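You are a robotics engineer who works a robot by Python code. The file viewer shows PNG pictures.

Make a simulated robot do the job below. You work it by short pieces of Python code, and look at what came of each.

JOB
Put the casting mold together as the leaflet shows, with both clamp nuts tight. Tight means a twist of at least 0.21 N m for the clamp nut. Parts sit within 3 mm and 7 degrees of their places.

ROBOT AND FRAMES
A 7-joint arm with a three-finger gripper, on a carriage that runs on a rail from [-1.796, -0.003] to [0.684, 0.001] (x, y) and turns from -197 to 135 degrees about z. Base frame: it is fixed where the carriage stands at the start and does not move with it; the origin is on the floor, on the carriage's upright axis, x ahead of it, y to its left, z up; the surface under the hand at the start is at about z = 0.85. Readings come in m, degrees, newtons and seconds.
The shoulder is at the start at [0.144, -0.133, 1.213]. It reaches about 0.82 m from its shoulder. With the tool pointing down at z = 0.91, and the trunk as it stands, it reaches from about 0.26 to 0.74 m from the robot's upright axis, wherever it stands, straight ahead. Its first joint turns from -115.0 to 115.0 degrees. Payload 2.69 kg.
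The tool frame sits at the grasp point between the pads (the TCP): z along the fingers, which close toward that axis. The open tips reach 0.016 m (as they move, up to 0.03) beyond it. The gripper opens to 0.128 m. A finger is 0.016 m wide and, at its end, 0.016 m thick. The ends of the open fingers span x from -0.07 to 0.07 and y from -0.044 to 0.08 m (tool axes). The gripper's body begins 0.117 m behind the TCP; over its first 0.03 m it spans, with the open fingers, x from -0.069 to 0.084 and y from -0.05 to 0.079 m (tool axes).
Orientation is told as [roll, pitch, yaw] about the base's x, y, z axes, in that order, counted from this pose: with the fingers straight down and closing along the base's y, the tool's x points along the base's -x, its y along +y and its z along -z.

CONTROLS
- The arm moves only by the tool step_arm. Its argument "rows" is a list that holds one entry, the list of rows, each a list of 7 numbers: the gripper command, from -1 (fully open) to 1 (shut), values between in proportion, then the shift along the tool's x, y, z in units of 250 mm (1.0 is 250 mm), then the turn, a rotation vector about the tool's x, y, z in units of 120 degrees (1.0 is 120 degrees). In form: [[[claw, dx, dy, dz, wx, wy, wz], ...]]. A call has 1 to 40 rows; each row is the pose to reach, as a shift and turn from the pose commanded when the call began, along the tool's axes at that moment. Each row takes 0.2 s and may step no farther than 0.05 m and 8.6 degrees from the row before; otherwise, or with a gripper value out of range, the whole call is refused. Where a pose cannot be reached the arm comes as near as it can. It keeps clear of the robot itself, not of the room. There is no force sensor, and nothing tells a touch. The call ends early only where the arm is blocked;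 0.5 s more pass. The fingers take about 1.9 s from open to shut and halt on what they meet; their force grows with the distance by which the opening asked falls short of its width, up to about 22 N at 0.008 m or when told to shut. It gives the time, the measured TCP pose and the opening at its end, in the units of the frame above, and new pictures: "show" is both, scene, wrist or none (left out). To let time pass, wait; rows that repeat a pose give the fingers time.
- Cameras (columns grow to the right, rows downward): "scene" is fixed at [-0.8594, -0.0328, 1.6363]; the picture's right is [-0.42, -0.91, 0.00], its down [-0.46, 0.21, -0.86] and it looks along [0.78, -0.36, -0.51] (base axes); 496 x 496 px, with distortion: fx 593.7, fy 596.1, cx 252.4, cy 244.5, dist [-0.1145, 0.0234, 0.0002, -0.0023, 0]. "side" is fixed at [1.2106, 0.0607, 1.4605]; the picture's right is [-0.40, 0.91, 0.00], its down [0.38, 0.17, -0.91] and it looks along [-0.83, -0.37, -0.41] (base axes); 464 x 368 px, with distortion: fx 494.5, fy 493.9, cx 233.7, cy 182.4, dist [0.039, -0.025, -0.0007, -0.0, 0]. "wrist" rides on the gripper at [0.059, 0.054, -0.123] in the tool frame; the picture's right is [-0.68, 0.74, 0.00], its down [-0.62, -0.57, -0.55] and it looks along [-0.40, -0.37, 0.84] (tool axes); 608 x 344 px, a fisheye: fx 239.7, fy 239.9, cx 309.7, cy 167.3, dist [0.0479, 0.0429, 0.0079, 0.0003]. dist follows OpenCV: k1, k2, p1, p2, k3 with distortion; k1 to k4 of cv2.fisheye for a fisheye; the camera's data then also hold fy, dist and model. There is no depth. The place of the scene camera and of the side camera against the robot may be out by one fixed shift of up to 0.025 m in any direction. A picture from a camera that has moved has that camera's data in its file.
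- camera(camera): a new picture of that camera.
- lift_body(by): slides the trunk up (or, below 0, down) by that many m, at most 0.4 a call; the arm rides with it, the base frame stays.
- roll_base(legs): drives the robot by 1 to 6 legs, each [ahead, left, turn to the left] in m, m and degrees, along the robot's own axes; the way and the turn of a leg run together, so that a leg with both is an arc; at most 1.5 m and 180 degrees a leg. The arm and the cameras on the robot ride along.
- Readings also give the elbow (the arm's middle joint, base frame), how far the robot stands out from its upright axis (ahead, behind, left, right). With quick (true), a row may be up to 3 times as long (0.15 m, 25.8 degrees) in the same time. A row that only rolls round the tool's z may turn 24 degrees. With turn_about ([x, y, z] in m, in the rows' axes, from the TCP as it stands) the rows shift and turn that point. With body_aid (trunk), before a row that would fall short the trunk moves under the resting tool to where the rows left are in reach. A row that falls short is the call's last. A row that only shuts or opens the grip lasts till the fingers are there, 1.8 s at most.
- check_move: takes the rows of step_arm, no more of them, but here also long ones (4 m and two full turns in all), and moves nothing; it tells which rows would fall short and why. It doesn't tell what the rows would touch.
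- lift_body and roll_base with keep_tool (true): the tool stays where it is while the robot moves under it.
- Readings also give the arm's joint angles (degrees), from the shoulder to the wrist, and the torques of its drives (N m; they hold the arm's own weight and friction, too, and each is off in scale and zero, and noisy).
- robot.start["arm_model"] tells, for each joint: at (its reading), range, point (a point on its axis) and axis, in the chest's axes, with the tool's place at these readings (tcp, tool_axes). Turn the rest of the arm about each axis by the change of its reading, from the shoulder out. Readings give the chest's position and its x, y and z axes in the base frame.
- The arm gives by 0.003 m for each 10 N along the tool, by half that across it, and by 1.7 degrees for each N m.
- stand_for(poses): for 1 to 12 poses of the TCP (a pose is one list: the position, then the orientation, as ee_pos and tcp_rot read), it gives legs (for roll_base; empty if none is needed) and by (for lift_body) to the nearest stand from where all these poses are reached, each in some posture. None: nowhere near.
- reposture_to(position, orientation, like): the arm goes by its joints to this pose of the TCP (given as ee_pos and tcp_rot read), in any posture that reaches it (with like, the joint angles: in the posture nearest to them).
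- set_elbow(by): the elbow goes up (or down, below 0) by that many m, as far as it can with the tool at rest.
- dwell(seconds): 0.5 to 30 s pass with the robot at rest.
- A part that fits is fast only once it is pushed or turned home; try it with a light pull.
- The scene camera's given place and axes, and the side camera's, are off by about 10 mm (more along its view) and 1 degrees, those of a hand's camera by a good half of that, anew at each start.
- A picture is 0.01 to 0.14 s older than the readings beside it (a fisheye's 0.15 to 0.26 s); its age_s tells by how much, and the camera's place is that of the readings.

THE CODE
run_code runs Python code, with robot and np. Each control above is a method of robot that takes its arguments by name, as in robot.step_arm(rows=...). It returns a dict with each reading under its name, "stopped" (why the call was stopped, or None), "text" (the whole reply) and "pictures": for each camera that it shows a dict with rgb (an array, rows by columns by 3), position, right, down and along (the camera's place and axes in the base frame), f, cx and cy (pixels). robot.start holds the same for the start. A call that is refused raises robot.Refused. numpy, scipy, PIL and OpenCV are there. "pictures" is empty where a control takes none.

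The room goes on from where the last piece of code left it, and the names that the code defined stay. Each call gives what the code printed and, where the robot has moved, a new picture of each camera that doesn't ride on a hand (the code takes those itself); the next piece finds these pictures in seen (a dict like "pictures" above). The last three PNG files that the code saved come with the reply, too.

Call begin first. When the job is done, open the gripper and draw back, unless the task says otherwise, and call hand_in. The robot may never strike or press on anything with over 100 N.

Request:
begin()

```text
The code runs in /workdir/runs/start0.
t: 0.0
ee_pos: [0.2438, -0.3431, 1.1424]
tcp_rot: [0.1, 0.1, 0.0]
finger_gap: 0.1277
joint angles: [57.8, 6.6, -3.1, 126.7, -18.0, 66.1, -82.4]
joint torques: [-0.03, 0.24, -5.25, -4.83, -0.01, 0.05, -0.03]
elbow: [0.1509, -0.1474, 1.523]
trunk travel left (down, up): [-0.85, 0.14]
robot x, y, heading: [-0.0025, 0.0001, -0.4]
stands out: [0.895, 2.006, 0.225, 0.394]
chest position: [-0.0007, -0.0002, 1.2326]
chest axes: [[1.0, 0.0, 0.0], [0.0, 1.0, 0.0], [0.0, 0.0, 1.0]]
at 0 s; pictures: scene, side
```

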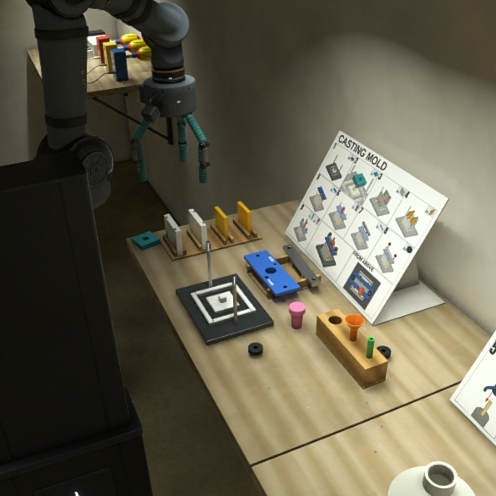

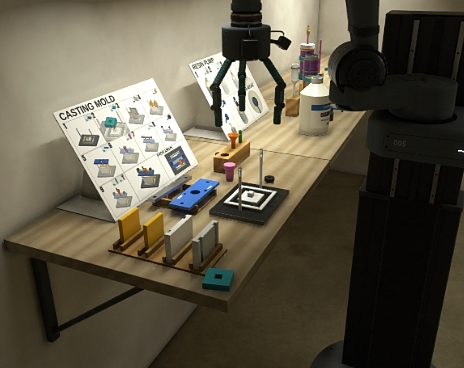

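```python
from PIL import Image
import cv2, json
s=robot.start
for k,v in s.items():
    if k!='pictures': print(k,':',v)
for k,p in s['pictures'].items():
    print(k,{a:b for a,b in p.items() if a!='rgb'})
r=robot.camera(camera='wrist')
p=r['pictures']['wrist']
print({a:b for a,b in p.items() if a!='rgb'})
def save(rgb,name,scale=2,crop=None):
    if crop is not None:
        x0,y0,x1,y1=crop; rgb=rgb[y0:y1,x0:x1]
    im=cv2.resize(np.ascontiguousarray(rgb),None,fx=scale,fy=scale,interpolation=cv2.INTER_CUBIC)
    Image.fromarray(im).save(name)
save(p['rgb'],'w.png',2)
save(s['pictures']['scene']['rgb'],'a.png',4,(110,110,470,410))
save(s['pictures']['side']['rgb'],'b.png',4,(30,60,330,320))
```

```text
stopped : None
text : t: 0.0
ee_pos: [0.2438, -0.3431, 1.1424]
tcp_rot: [0.1, 0.1, 0.0]
finger_gap: 0.1277
joint angles: [57.8, 6.6, -3.1, 126.7, -18.0, 66.1, -82.4]
joint torques: [-0.03, 0.24, -5.25, -4.83, -0.01, 0.05, -0.03]
elbow: [0.1509, -0.1474, 1.523]
trunk travel left (down, up): [-0.85, 0.14]
robot x, y, heading: [-0.0025, 0.0001, -0.4]
stands out: [0.895, 2.006, 0.225, 0.394]
chest position: [-0.0007, -0.0002, 1.2326]
chest axes: [[1.0, 0.0, 0.0], [0.0, 1.0, 0.0], [0.0, 0.0, 1.0]]
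t : 0.0
ee_pos : [0.2438, -0.3431, 1.1424]
tcp_rot : [0.1, 0.1, 0.0]
finger_gap : 0.1277
joint angles : [57.8, 6.6, -3.1, 126.7, -18.0, 66.1, -82.4]
joint torques : [-0.03, 0.24, -5.25, -4.83, -0.01, 0.05, -0.03]
elbow : [0.1509, -0.1474, 1.523]
trunk travel left (down, up) : [-0.85, 0.14]
robot x, y, heading : [-0.0025, 0.0001, -0.4]
stands out : [0.895, 2.006, 0.225, 0.394]
chest position : [-0.0007, -0.0002, 1.2326]
chest axes : [[1.0, 0.0, 0.0], [0.0, 1.0, 0.0], [0.0, 0.0, 1.0]]
arm_model : {'at': [57.85, 6.57, -3.07, 126.72, -18.03, 66.09, -82.44], 'range': [[-112.0, 112.0], [-135.0, 135.0], [-18.0, 155.0], [2.0, 147.0], [-164.0, 164.0], [-164.0, 164.0], [-172.0, 172.0]], 'point': [[0.06, 0.0, -0.1], [0.1436, -0.1329, -0.02], [0.1436, -0.1329, 0.0], [0.152, -0.1507, 0.2887], [0.1873, -0.2242, 0.2766], [0.2442, -0.3432, 0.1888], [0.2442, -0.3432, 0.1188]], 'axis': [[0.0, 0.0, -1.0], [0.0, 0.0, -1.0], [0.902, 0.4318, 0.0], [0.902, 0.4318, 0.0], [0.3595, -0.7509, -0.554], [0.8584, 0.1139, -0.5002], [-0.0001, -0.0001, -1.0]], 'slides': [False, False, False, False, False, False, False], 'tcp': [0.2442, -0.3433, -0.0912], 'tool_axes': [[-1.0, 0.0001, 0.0001], [0.0001, 1.0, -0.0001], [-0.0001, -0.0001, -1.0]]}
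scene {'position': array([-0.8594, -0.0328,  1.6363]), 'right': array([-0.4152, -0.9097,  0.    ]), 'down': array([-0.4648,  0.2121, -0.8596]), 'along': array([ 0.782 , -0.357 , -0.5109]), 'f': 593.7, 'cx': 252.4, 'cy': 244.5, 'fy': 596.1, 'dist': array([-0.1145,  0.0234,  0.0002, -0.0023,  0.    ]), 'model': 'radial', 'age_s': 0.043}
wrist {'position': array([ 0.184 , -0.2883,  1.2653]), 'right': array([ 6.760e-01,  7.369e-01, -4.000e-04]), 'down': array([ 0.6162, -0.565 ,  0.5488]), 'along': array([ 0.4041, -0.3712, -0.836 ]), 'f': 239.7, 'cx': 309.7, 'cy': 167.3, 'fy': 239.9, 'dist': array([0.0479, 0.0429, 0.0079, 0.0003]), 'model': 'fisheye', 'age_s': 0.203}
side {'position': array([1.2106, 0.0607, 1.4605]), 'right': array([-0.4039,  0.9148,  0.    ]), 'down': array([ 0.379 ,  0.1673, -0.9101]), 'along': array([-0.8326, -0.3676, -0.4143]), 'f': 494.5, 'cx': 233.7, 'cy': 182.4, 'fy': 493.9, 'dist': array([ 0.039 , -0.025 , -0.0007, -0.    ,  0.    ]), 'model': 'radial', 'age_s': 0.023}
{'position': array([ 0.184 , -0.2883,  1.2653]), 'right': array([ 6.760e-01,  7.369e-01, -4.000e-04]), 'down': array([ 0.6162, -0.565 ,  0.5488]), 'along': array([ 0.4041, -0.3712, -0.836 ]), 'f': 239.7, 'cx': 309.7, 'cy': 167.3, 'fy': 239.9, 'dist': array([0.0479, 0.0429, 0.0079, 0.0003]), 'model': 'fisheye', 'age_s': 0.203}
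at 0 s; pictures: w.png, a.png, b.png
```

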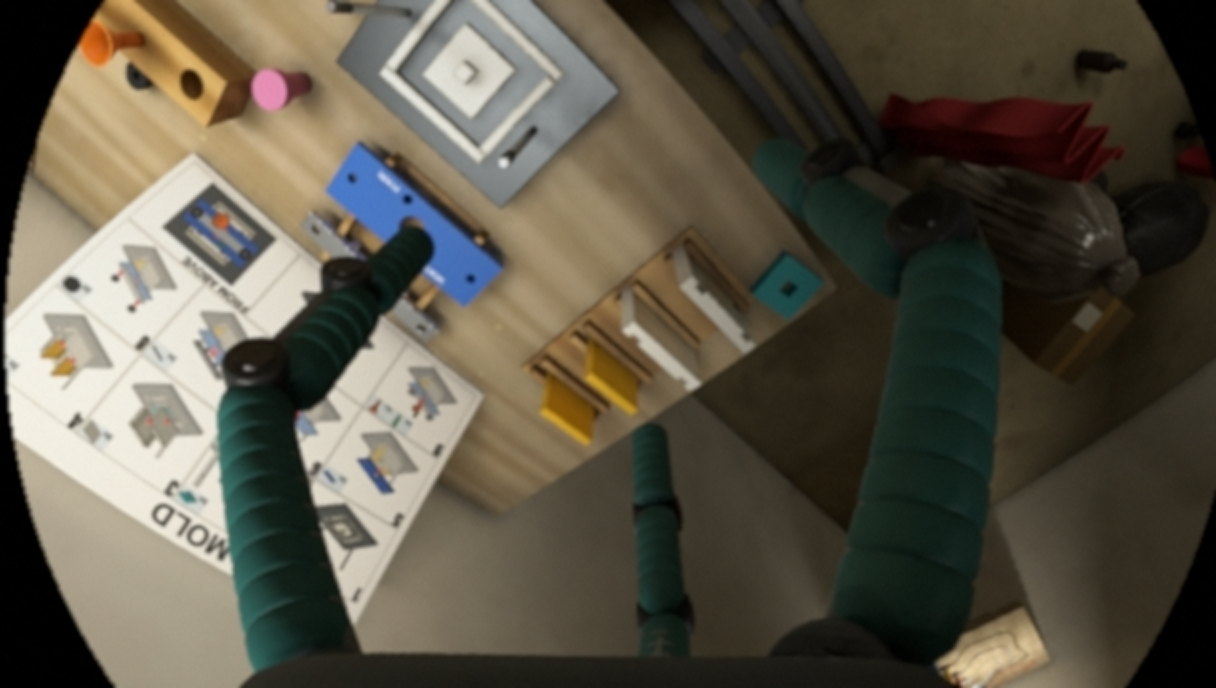

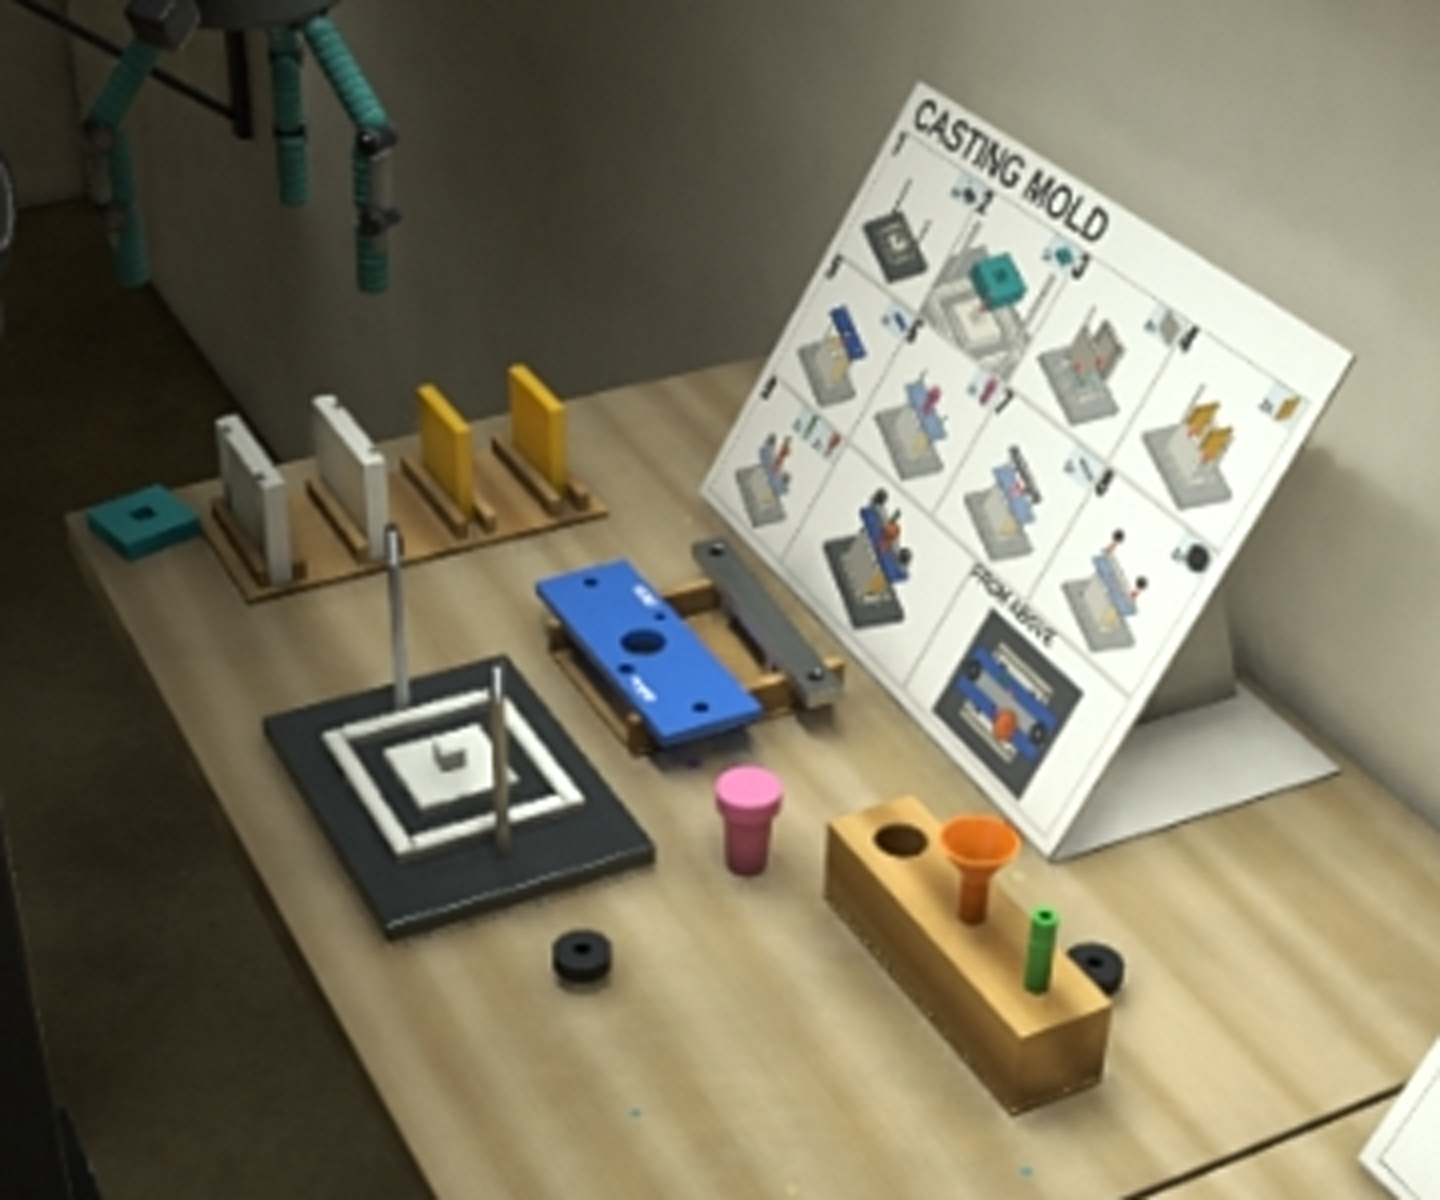

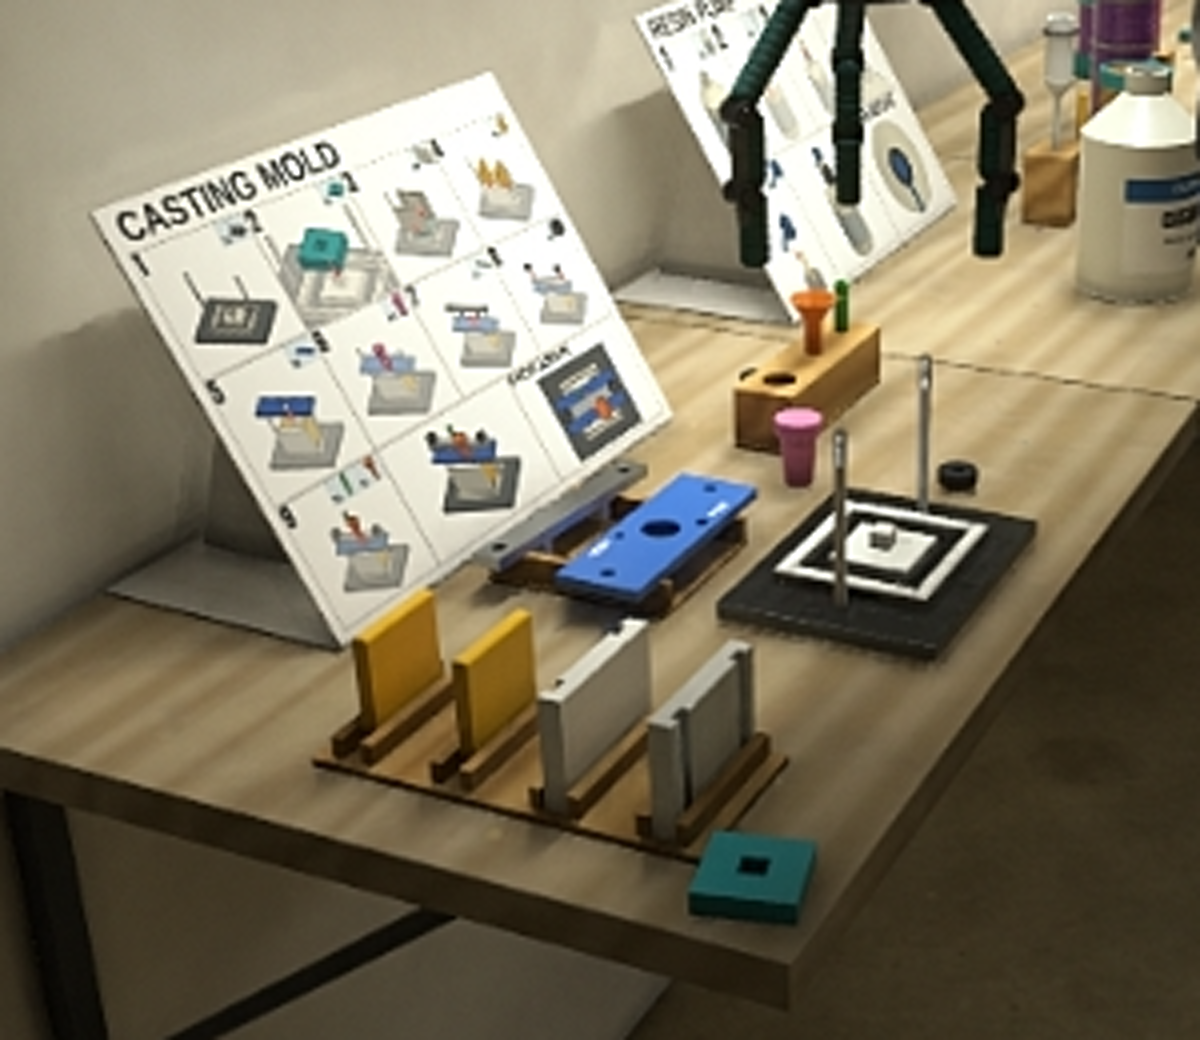

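```python
from scipy.spatial.transform import Rotation as Rot
import time, pickle
R0=np.diag([-1.,1,-1])
def rpy2R(rpy): return Rot.from_euler('xyz',rpy,degrees=True).as_matrix()@R0
def R2rpy(R): return Rot.from_matrix(R@R0.T).as_euler('xyz',degrees=True)
def camR(p):
    M=np.array([p['right'],p['down'],p['along']]).T
    U,S,Vt=np.linalg.svd(M); return U@Vt
def Kof(p): return np.array([[p['f'],0,p['cx']],[0,p.get('fy',p['f']),p['cy']],[0,0,1.]])
def projc(p,Xc):
    Xc=np.atleast_2d(Xc); d=p['dist']
    if p['model']=='fisheye':
        r=np.hypot(Xc[:,0],Xc[:,1]); th=np.arctan2(r,Xc[:,2]); t2=th*th
        td=th*(1+d[0]*t2+d[1]*t2**2+d[2]*t2**3+d[3]*t2**4); s=td/np.maximum(r,1e-12)
        return np.c_[p['cx']+p['f']*s*Xc[:,0],p['cy']+p['fy']*s*Xc[:,1]]
    x=Xc[:,0]/Xc[:,2];y=Xc[:,1]/Xc[:,2];r2=x*x+y*y
    k=1+d[0]*r2+d[1]*r2**2+d[4]*r2**3
    xd=x*k+2*d[2]*x*y+d[3]*(r2+2*x*x); yd=y*k+d[2]*(r2+2*y*y)+2*d[3]*x*y
    return np.c_[p['cx']+p['f']*xd,p['cy']+p['fy']*yd]
def proj(p,X):
    X=np.atleast_2d(np.array(X,float)); return projc(p,(X-p['position'])@camR(p))
def rayc(p,uv):
    uv=np.atleast_2d(np.array(uv,float)); d=p['dist']
    if p['model']=='fisheye':
        x=(uv[:,0]-p['cx'])/p['f'];y=(uv[:,1]-p['cy'])/p['fy'];td=np.hypot(x,y);th=td.copy()
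        for i in range(20):
            t2=th*th;f=th*(1+d[0]*t2+d[1]*t2**2+d[2]*t2**3+d[3]*t2**4)-td
            th-=f/(1+3*d[0]*t2+5*d[1]*t2**2+7*d[2]*t2**3+9*d[3]*t2**4)
        s=np.sin(th)/np.maximum(td,1e-12); return np.c_[x*s,y*s,np.cos(th)]
    n=cv2.undistortPoints(uv.reshape(-1,1,2),Kof(p),np.array(d)).reshape(-1,2)
    v=np.c_[n,np.ones(len(n))]; return v/np.linalg.norm(v,axis=1)[:,None]
def ray(p,uv): return rayc(p,uv)@camR(p).T
def onz(p,uv,z):
    v=ray(p,uv); return p['position']+v*((z-p['position'][2])/v[:,2])[:,None]
def tri(obs):
    A=np.zeros((3,3));b=np.zeros(3)
    for p,uv in obs:
        v=ray(p,uv)[0];M=np.eye(3)-np.outer(v,v);A+=M;b+=M@p['position']
    X=np.linalg.solve(A,b)
    return X,[np.round(proj(p,X)[0]-uv,1) for p,uv in obs]
np.set_printoptions(precision=4,suppress=True,linewidth=150)
S0=s['pictures']['scene'];D0=s['pictures']['side'];W0=p
sa=lambda x,y:(110+(x+.5)/4-.5,110+(y+.5)/4-.5)
sb=lambda x,y:(30+(x+.5)/4-.5,60+(y+.5)/4-.5)
pts={'rod1':((392,527),(840,430)),'rod2':((497,668),(925,355)),'pink':((748,785),(798,416)),'teal':((143,513),(754,865)),'lid':((642,642),(660,527)),
'nut1':((582,948),(958,467)),'funnel':((980,838),(812,299)),'green':((1045,913),(842,283)),'peg':((450,745),(882,527)),
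'leafTL':((920,82),(92,210)),'leafTR':((1355,355),(490,72)),'leafBL':((702,490),(343,645)),'leafBR':((1053,858),(675,415)),'tablecorner':((68,515),(790,963))}
for k,(a,b) in pts.items(): print(k,*tri([(S0,sa(*a)),(D0,sb(*b))]))
```

```text
rod1 [ 0.1692 -0.3907  0.992 ] [array([-3. ,  3.1]), array([-2.8, -2.3])]
rod2 [ 0.0239 -0.3898  0.9915] [array([-3.2,  3.2]), array([-2.5, -2. ])]
pink [-0.0198 -0.5061  0.9128] [array([-3.6,  4. ]), array([-2.7, -2.4])]
teal [ 0.4506 -0.3196  0.8693] [array([-3.3,  2.6]), array([-4.4, -2.9])]
lid [ 0.1506 -0.5308  0.8911] [array([-2.9,  3.3]), array([-2.8, -2.5])]
nut1 [-0.0577 -0.395   0.8755] [array([-4.6,  4. ]), array([-3.2, -2.2])]
funnel [-0.1529 -0.554   0.9563] [array([-4. ,  4.8]), array([-2.6, -2.6])]
green [-0.2082 -0.5523  0.9534] [array([-4.5,  5.3]), array([-2.7, -2.6])]
peg [ 0.0994 -0.3912  0.8951] [array([-3.8,  3.4]), array([-3.2, -2.3])]
leafTL [ 0.3265 -0.8097  1.1251] [array([-1.1,  2.7]), array([-1.7, -2.7])]
leafTR [-0.0919 -0.796   1.1269] [array([-2.1,  4.3]), array([-1.5, -2.7])]
leafBL [ 0.3305 -0.662   0.8641] [array([-2.7,  3.6]), array([-3.3, -3.4])]
leafBR [-0.09   -0.6479  0.8663] [array([-4.1,  5. ]), array([-2.9, -3. ])]
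tablecorner [ 0.4968 -0.2793  0.8531] [array([-3.6,  2.5]), array([-5. , -3.1])]
at 0 s; pictures: none, as the robot has not moved
```

```python
class St: pass
G=St(); G.pos=np.array(s['ee_pos']); G.R=R0.copy(); G.claw=-1.0; G.last=s
LOG=[]
def meas(r=None):
    r=r or G.last
    return np.array(r['ee_pos']),rpy2R(r['tcp_rot'])
def gap2claw(g): return float(np.clip(1-2*g/0.128,-1,1))
def mkrows(poses,claws):
    rows=[]
    for (P,R),c in zip(poses,claws):
        d=G.R.T@(P-G.pos)/0.25; w=Rot.from_matrix(G.R.T@R).as_rotvec(degrees=True)/120
        rows.append([float(c)]+[float(x) for x in d]+[float(x) for x in w])
    return rows
def interp(P0,Ra,P1,Rb,step,astep):
    w=Rot.from_matrix(Ra.T@Rb).as_rotvec(degrees=True)
    n=int(max(1,np.ceil(np.linalg.norm(P1-P0)/step-1e-9),np.ceil(np.linalg.norm(w)/astep-1e-9)))
    return [(P0+(P1-P0)*i/n,Ra@Rot.from_rotvec(w*i/n,degrees=True).as_matrix()) for i in range(1,n+1)]
def brief(r):
    print('t=%.1f'%r['t'],'pos',r['ee_pos'],'rot',r['tcp_rot'],'gap',r['finger_gap'],'err(mm)',np.round((np.array(r['ee_pos'])-G.pos)*1000,1),'q',r['joint angles'],'stopped' if r['stopped'] else '',r['stopped'] or '')
def runposes(poses,claws,verbose=True,**kw):
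    i=0
    while i<len(poses):
        j=i+1
        while j<len(poses) and j-i<40 and np.linalg.norm(Rot.from_matrix(G.R.T@poses[j][1]).as_rotvec(degrees=True))<118 and np.linalg.norm(poses[j][0]-G.pos)<0.245: j+=1
        r=robot.step_arm(rows=[mkrows(poses[i:j],claws[i:j])],**kw)
        G.last=r; G.claw=claws[j-1]; G.pos,G.R=poses[j-1][0].copy(),poses[j-1][1].copy()
        LOG.append((G.pos.copy(),G.R.copy(),{k:v for k,v in r.items() if k!='pictures'}))
        if r['stopped']:
            print(r['text']); G.pos,G.R=meas(r); raise RuntimeError('stopped: '+str(r['stopped']))
        i=j
    if verbose: brief(r)
    return r
def goto(P=None,R=None,claw=None,step=0.025,astep=6,verbose=True,hold=0,**kw):
    P=G.pos if P is None else np.array(P,float); R=G.R if R is None else R
    poses=interp(G.pos,G.R,P,R,step,astep); poses+= [poses[-1]]*hold
    c=G.claw if claw is None else claw
    return runposes(poses,[c]*len(poses),verbose,**kw)
def chk(way):
    poses=[(np.array(P,float),R) for P,R in way]
    r=robot.check_move(rows=[mkrows(poses,[G.claw]*len(poses))]); print(r['text']); return r
PICS={}
def snap(name,wait=0.5):
    if wait: G.last=robot.dwell(seconds=wait)
    r=robot.camera(camera='wrist'); p=r['pictures']['wrist']
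    p['P'],p['R']=meas(r if 'ee_pos' in r else G.last); p['cmdP']=G.pos.copy(); p['cmdR']=G.R.copy(); p['gap']=G.last['finger_gap']
    PICS[name]=p; return p
Pm,Rm=meas(s)
CAMt=Rm.T@(W0['position']-Pm); CAMR=Rm.T@camR(W0); print(CAMt,CAMR)
def yawR(a): return rpy2R([0,0,a])
def tool_for_cam(C,Rc):
    R=Rc@CAMR.T; return np.array(C)-R@CAMt,R
nL=np.array([0.03,0.87,0.49]);nL/=np.linalg.norm(nL)
cL=np.array([0.12,-0.729,0.995])
al=-nL; rt=np.array([1,0,0.]); rt-=al*(rt@al); rt/=np.linalg.norm(rt); RcL=np.array([rt,np.cross(al,rt),al]).T
P,R=tool_for_cam(cL+nL*0.30,RcL); print(P,R2rpy(R))
r=chk([(P,R)]); print(r.keys())
print(robot.camera(camera='wrist').keys())
```

```text
[ 0.06    0.055  -0.1227] [[-0.676  -0.6152 -0.4056]
 [ 0.7369 -0.564  -0.3727]
 [ 0.0005 -0.5508  0.8346]]
[ 0.1247 -0.5962  1.0702] [-19.7608 -19.0953 -45.3993]
every row is in reach
dict_keys(['stopped', 'text', 'every row is in reach', 'pictures'])
dict_keys(['stopped', 'text', 'taken', 'pictures'])
at 0 s; pictures: scene, side
```

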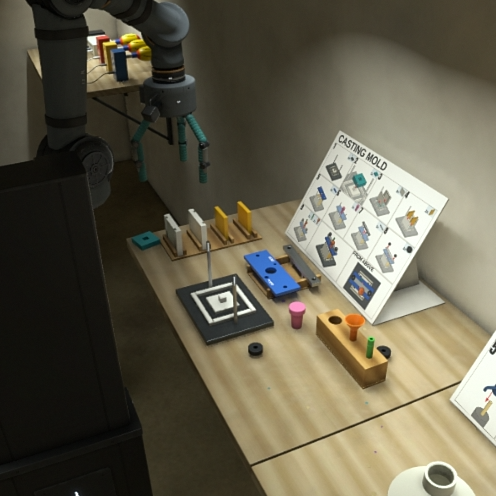

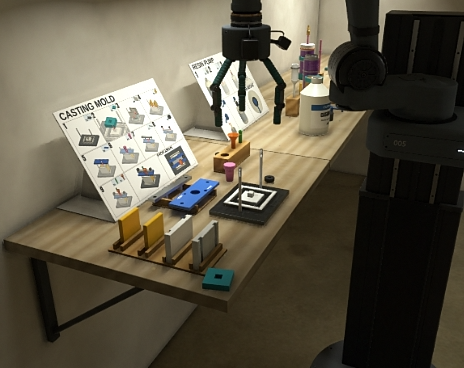

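```python
goto(P,R)
p=snap('L0')
def rect(p,o,ex,ey,w,h,res):
    # o = top-left corner; ex right; ey down
    nx,ny=int(round(w/res)),int(round(h/res))
    gx,gy=np.meshgrid(np.arange(nx)*res,np.arange(ny)*res)
    X=np.array(o)+gx.reshape(-1,1)*np.array(ex)+gy.reshape(-1,1)*np.array(ey)
    uv=proj(p,X).astype(np.float32)
    return cv2.remap(p['rgb'],uv[:,0].reshape(ny,nx),uv[:,1].reshape(ny,nx),cv2.INTER_CUBIC)
exL=np.array([-1,0.033,0]);exL/=np.linalg.norm(exL); eyL=np.cross(exL,nL); 
if eyL[2]>0: eyL=-eyL
save(p['rgb'][::-1,::-1],'w.png',2)
Image.fromarray(rect(p,cL-exL*.24-eyL*.18,exL,eyL,.48,.36,0.00035)).save('a.png')
```

```text
t=3.5 pos [0.1262, -0.5964, 1.071] rot [-19.9, -19.0, -45.3] gap 0.1277 err(mm) [ 1.5 -0.2  0.8] q [60.9, 29.7, 25.7, 114.7, -9.2, 14.5, -40.5]
at 4 s; pictures: scene, side, w.png, a.png
```

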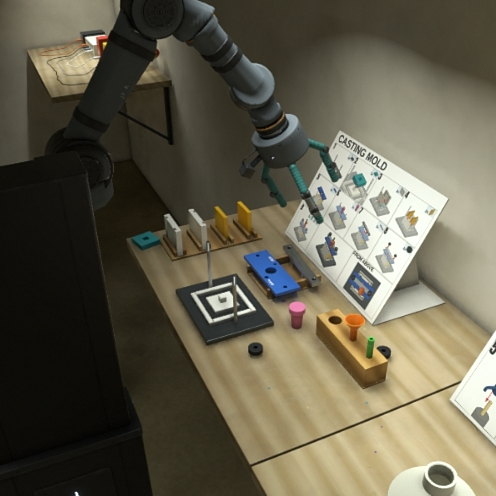

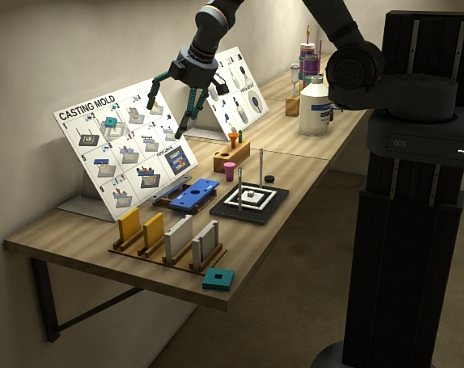

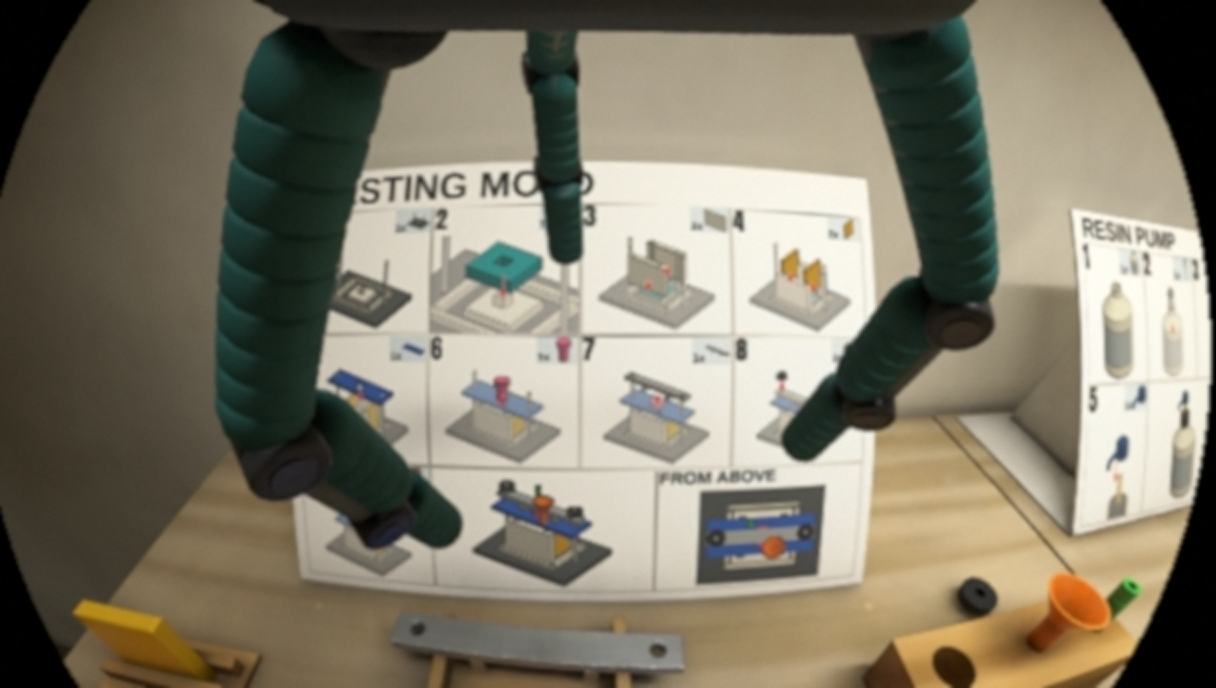

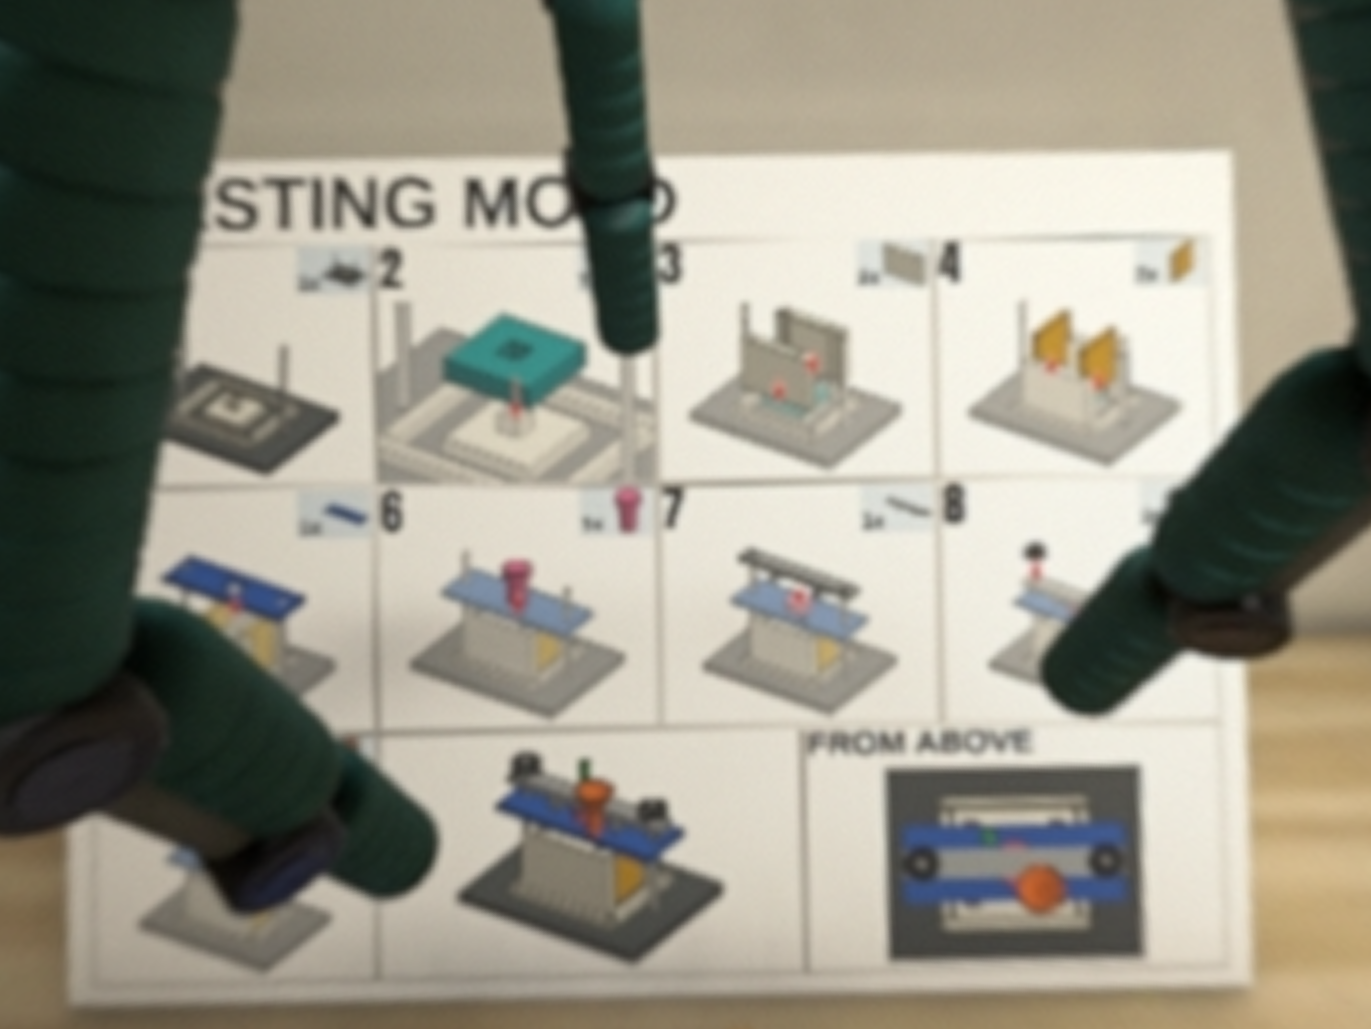

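```python
for nm,dx,dy in [('L1',-0.11,0.0),('L2',0.0,0.02),('L3',0.12,0.0)]:
    P,R=tool_for_cam(cL+nL*0.24+exL*dx+eyL*dy,RcL)
    goto(P,R); p=snap(nm)
    Image.fromarray(rect(p,cL+exL*(dx-.15)-eyL*.13,exL,eyL,.30,.30,0.00027)).save(nm+'.png')
```

```text
t=5.8 pos [0.2346, -0.6518, 1.0398] rot [-19.9, -18.9, -45.3] gap 0.1277 err(mm) [ 1.8  0.2 -1. ] q [48.2, 31.2, 42.4, 90.3, -23.8, 25.0, -22.2]  
t=7.7 pos [0.1228, -0.6388, 1.0215] rot [-19.8, -19.2, -45.3] gap 0.1277 err(mm) [-0.4 -0.2 -1.9] q [62.0, 28.6, 38.0, 105.5, -9.7, 10.7, -38.0]  
t=9.6 pos [0.0031, -0.6455, 1.0396] rot [-19.7, -19.1, -45.3] gap 0.1277 err(mm) [ 0.2 -1.  -1.2] q [89.8, 8.1, 34.5, 107.3, 8.1, 13.1, -63.2]
at 10 s; pictures: scene, side, L1.png, L2.png, L3.png
```

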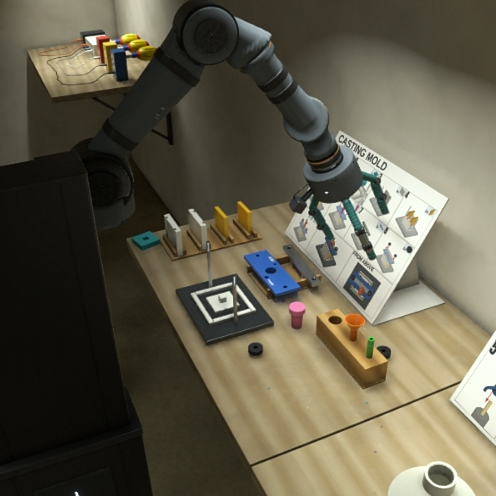

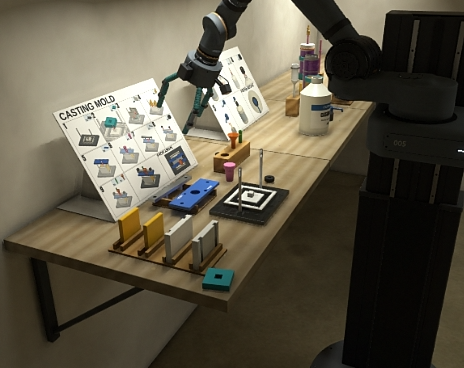

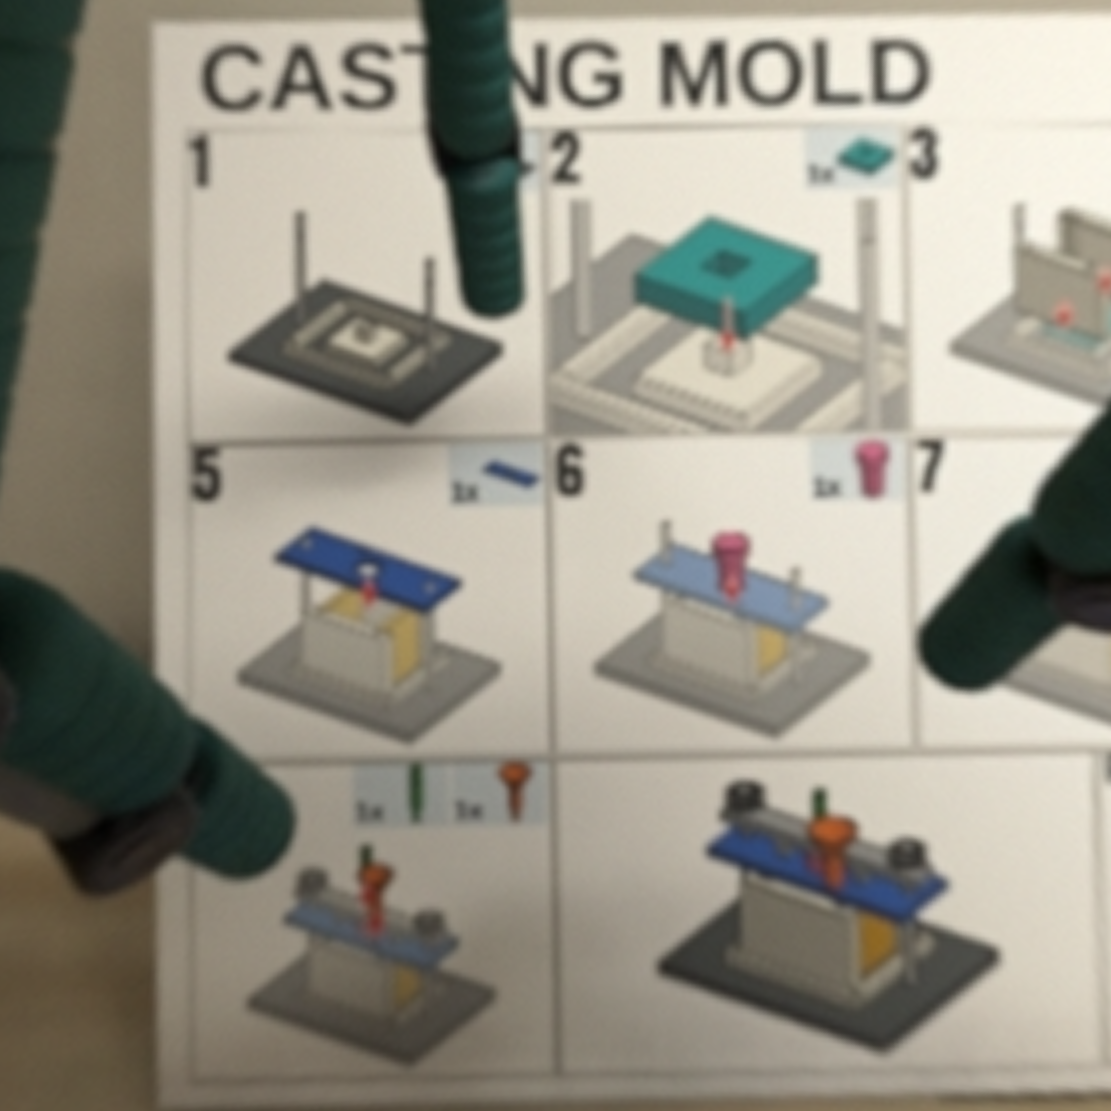

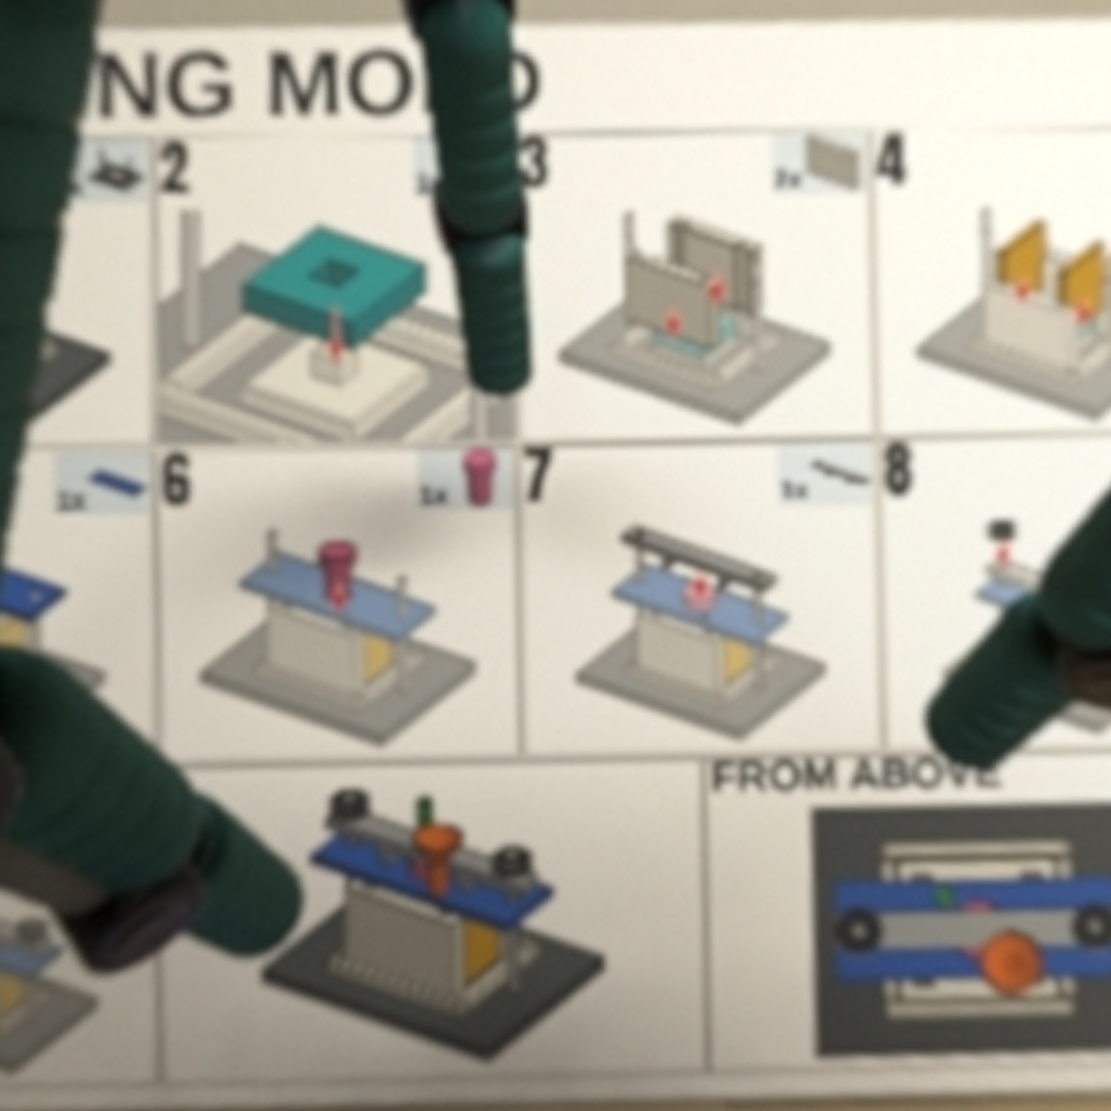

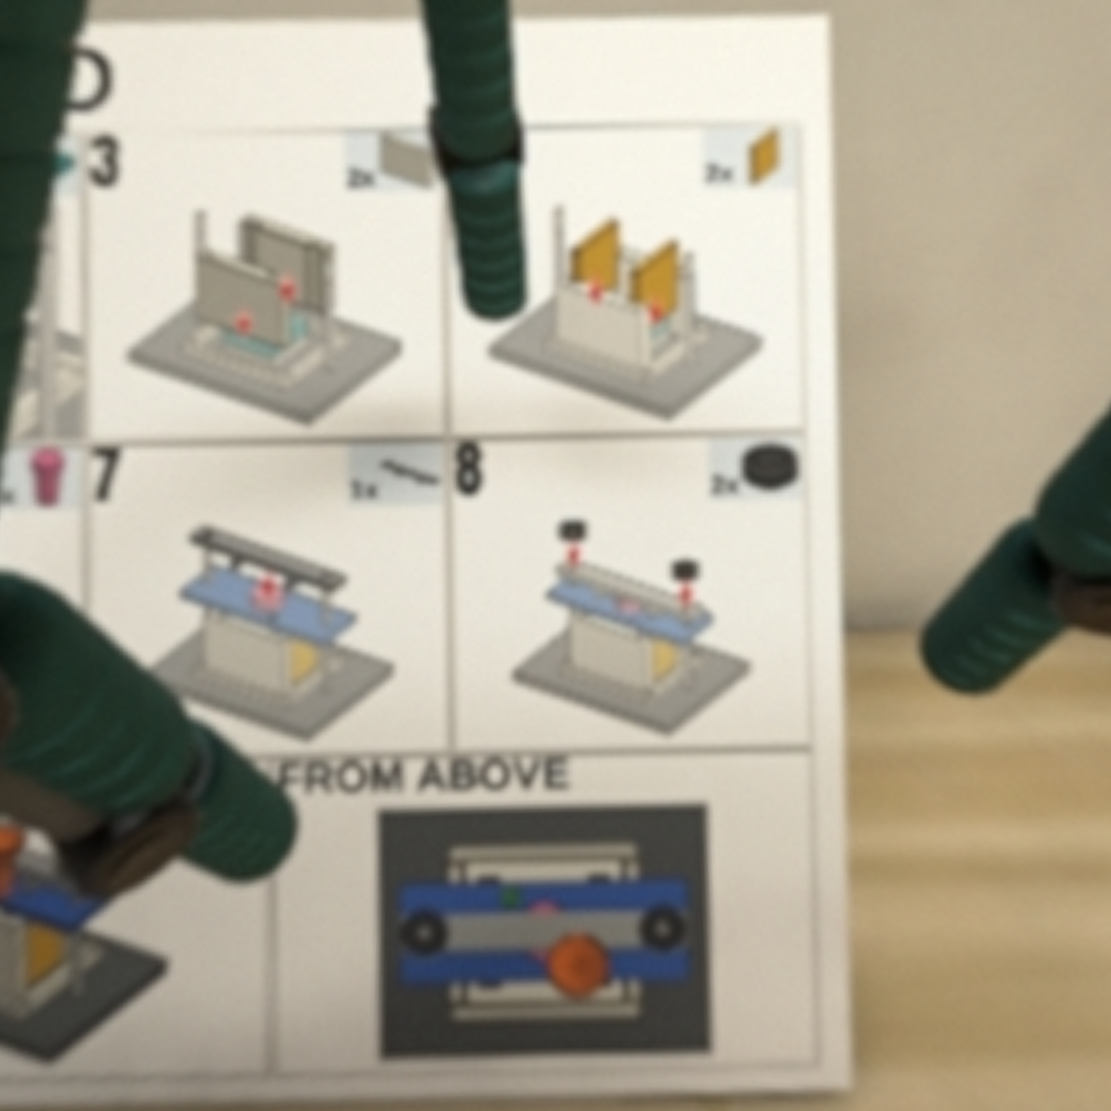

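```python
for k in ['L0','L1','L2','L3']:
    p=PICS[k]
    print(k,p['R'].T@(p['position']-p['P']),p['cmdR'].T@(p['position']-p['cmdP']),Rot.from_matrix(CAMR.T@p['R'].T@camR(p)).as_rotvec(degrees=True),Rot.from_matrix(CAMR.T@p['cmdR'].T@camR(p)).as_rotvec(degrees=True))
goto([0.02,-0.50,1.10],yawR(-47))
goto([0.10,-0.43,1.05],yawR(-47)); p=snap('A0'); save(p['rgb'][::-1,::-1],'a.png',2)
goto([0.36,-0.45,1.03],yawR(-47)); p=snap('A1'); save(p['rgb'][::-1,::-1],'b.png',2)
goto([0.13,-0.56,1.05],yawR(-47)); p=snap('A2'); save(p['rgb'][::-1,::-1],'c.png',2)
```

```text
L0 [ 0.0605  0.0547 -0.1228] [ 0.0596  0.0551 -0.1234] [ 0.0869 -0.176   0.1474] [ 0.0538 -0.0337 -0.1162]
L1 [ 0.0591  0.054  -0.1232] [ 0.0588  0.0556 -0.1223] [ 0.1006 -0.0555  0.0592] [ 0.0694  0.0085 -0.0024]
L2 [ 0.0602  0.0544 -0.1238] [ 0.0606  0.0547 -0.1221] [ 0.11   -0.0789 -0.0053] [ 0.0787 -0.0149 -0.0669]
L3 [ 0.06    0.0554 -0.1243] [ 0.0596  0.0553 -0.1224] [ 0.1861 -0.0453  0.0251] [ 0.1548  0.0186 -0.0365]
t=11.9 pos [0.0211, -0.4989, 1.1] rot [0.0, 0.0, -47.1] gap 0.1277 err(mm) [1.1 1.1 0. ] q [87.7, 9.8, 20.9, 105.0, -17.1, 63.1, -67.5]  
t=13.4 pos [0.0989, -0.4303, 1.0488] rot [0.0, 0.1, -47.1] gap 0.1277 err(mm) [-1.1 -0.3 -1.2] q [77.0, 12.1, 16.1, 128.5, -10.7, 41.0, -52.4]  
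t=17.4 pos [0.3599, -0.4503, 1.0292] rot [-0.1, 0.0, -47.1] gap 0.1277 err(mm) [-0.1 -0.3 -0.8] q [53.1, 4.5, 34.9, 99.7, -14.0, 53.0, -24.5]  
t=21.0 pos [0.1308, -0.5605, 1.0497] rot [0.1, 0.1, -47.2] gap 0.1277 err(mm) [ 0.8 -0.5 -0.3] q [75.0, 10.7, 37.4, 89.2, -16.8, 62.6, -55.6]
at 21 s; pictures: scene, side, a.png, b.png, c.png
```

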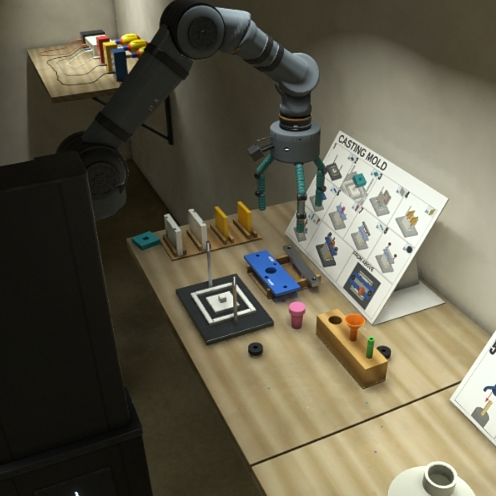

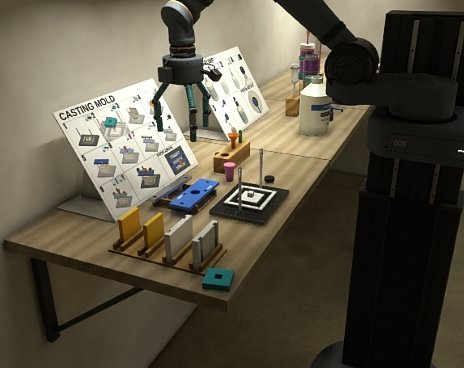

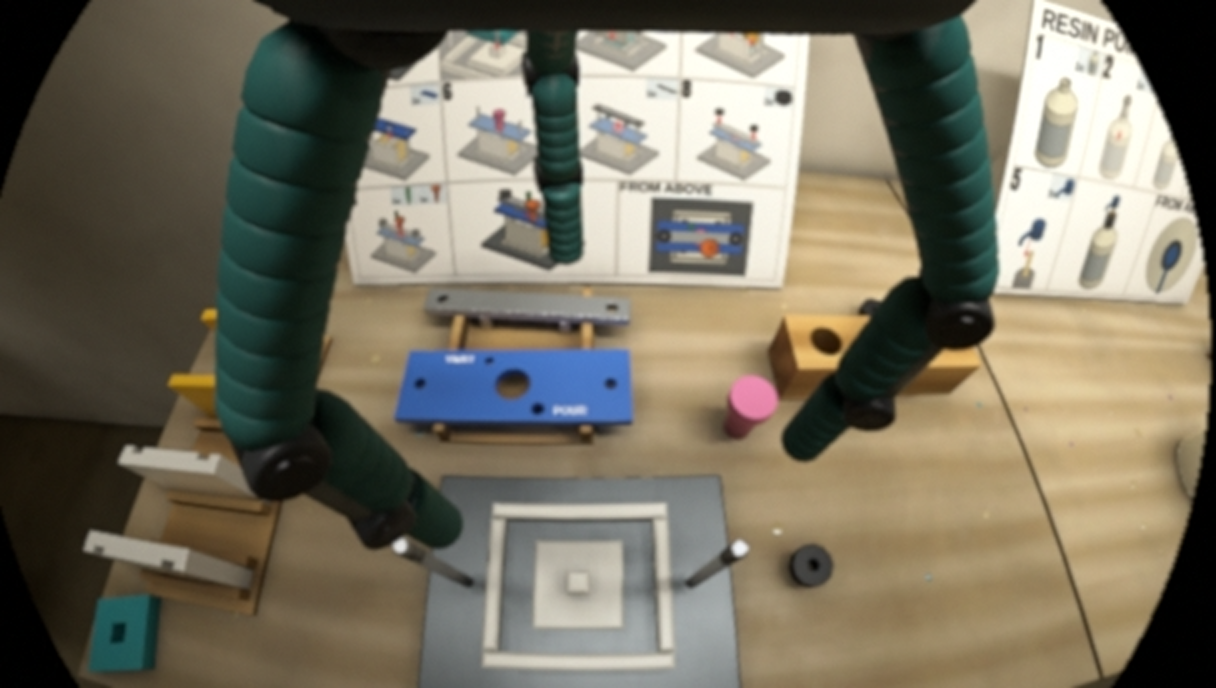

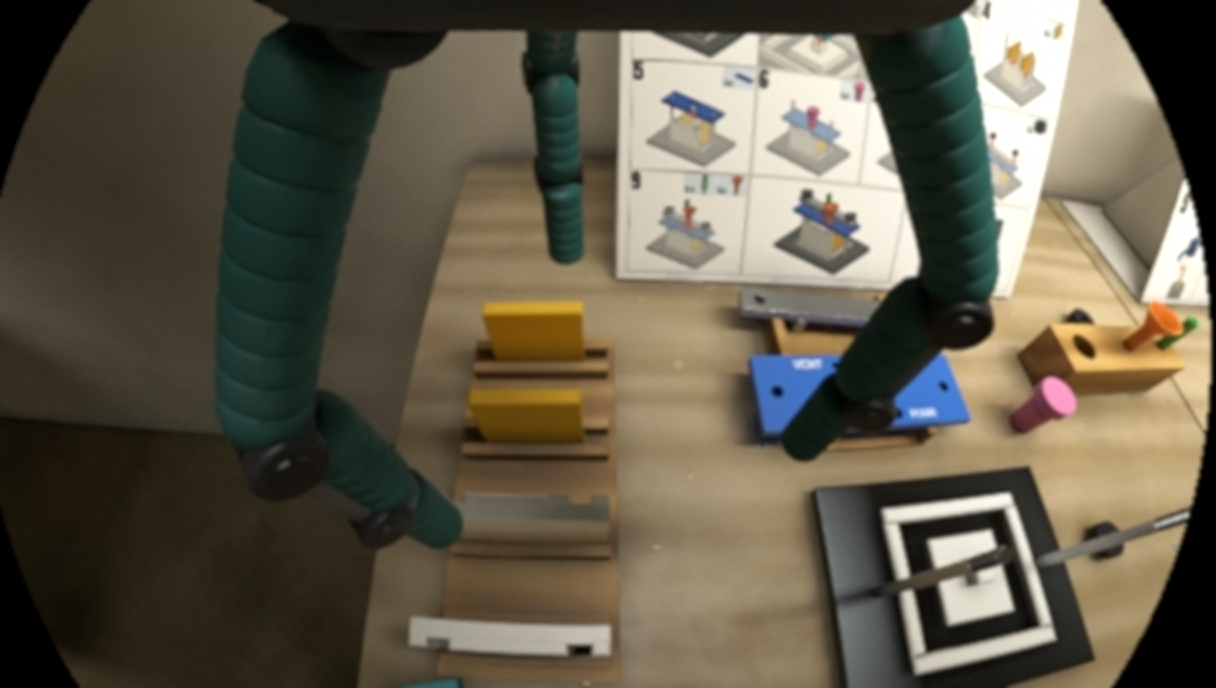

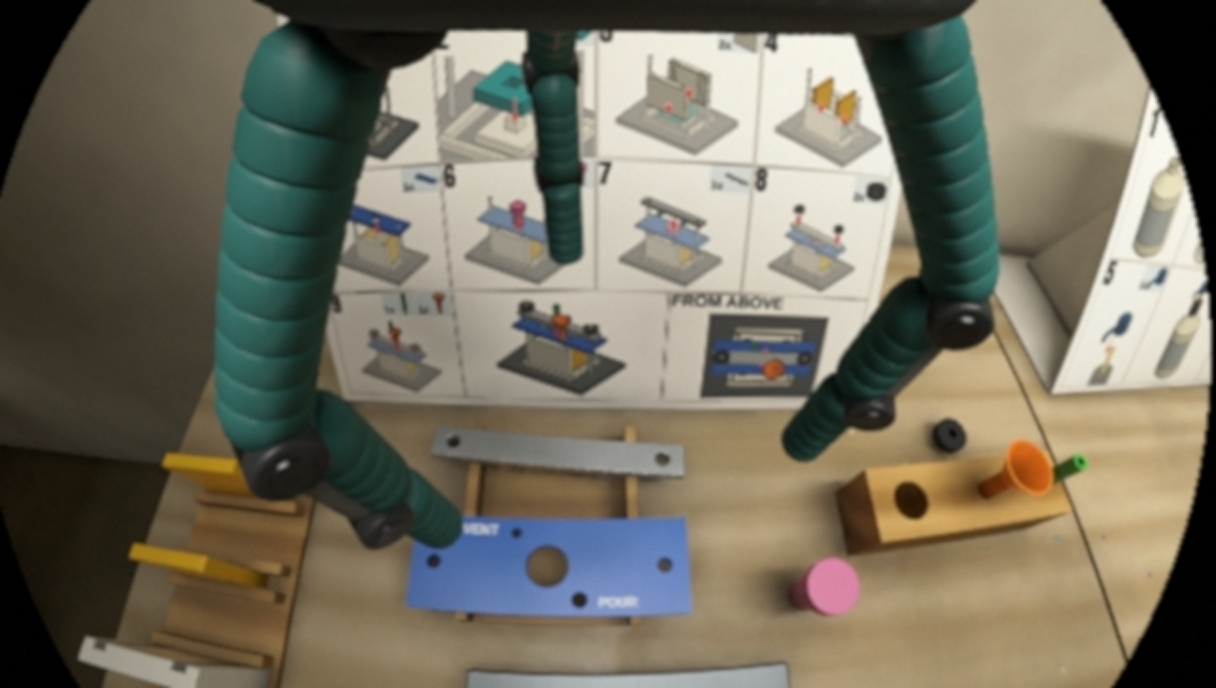

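```python
for nm,P,yw in [('B0',[0.10,-0.42,1.04],-92),('B1',[0.10,-0.42,1.04],-137),('B2',[0.10,-0.42,1.04],-182),('B3',[0.10,-0.42,1.04],-227)]:
    goto(P,yawR(yw),astep=8); p=snap(nm)
    save(p['rgb'],nm+'.png',2)
```

```text
t=23.6 pos [0.1003, -0.4208, 1.0393] rot [0.0, -0.1, -91.9] gap 0.1277 err(mm) [ 0.3 -0.8 -0.7] q [68.2, 25.6, 17.2, 129.9, -9.8, 37.9, -11.6]  
t=25.8 pos [0.1002, -0.4204, 1.039] rot [0.2, 0.1, -137.2] gap 0.1277 err(mm) [ 0.2 -0.4 -1. ] q [61.3, 36.1, 18.7, 127.4, -9.8, 39.3, 29.4]  
t=27.8 pos [0.0999, -0.4206, 1.0389] rot [-0.2, 0.2, 177.6] gap 0.1277 err(mm) [-0.1 -0.6 -1.1] q [54.7, 45.3, 20.6, 124.0, -10.6, 41.4, 71.5]  
t=29.8 pos [0.1, -0.4207, 1.0389] rot [0.0, 0.3, 132.6] gap 0.1277 err(mm) [ 0.  -0.7 -1.1] q [48.5, 53.7, 22.2, 121.0, -10.7, 42.5, 114.0]
at 30 s; pictures: scene, side, B1.png, B2.png, B3.png
```

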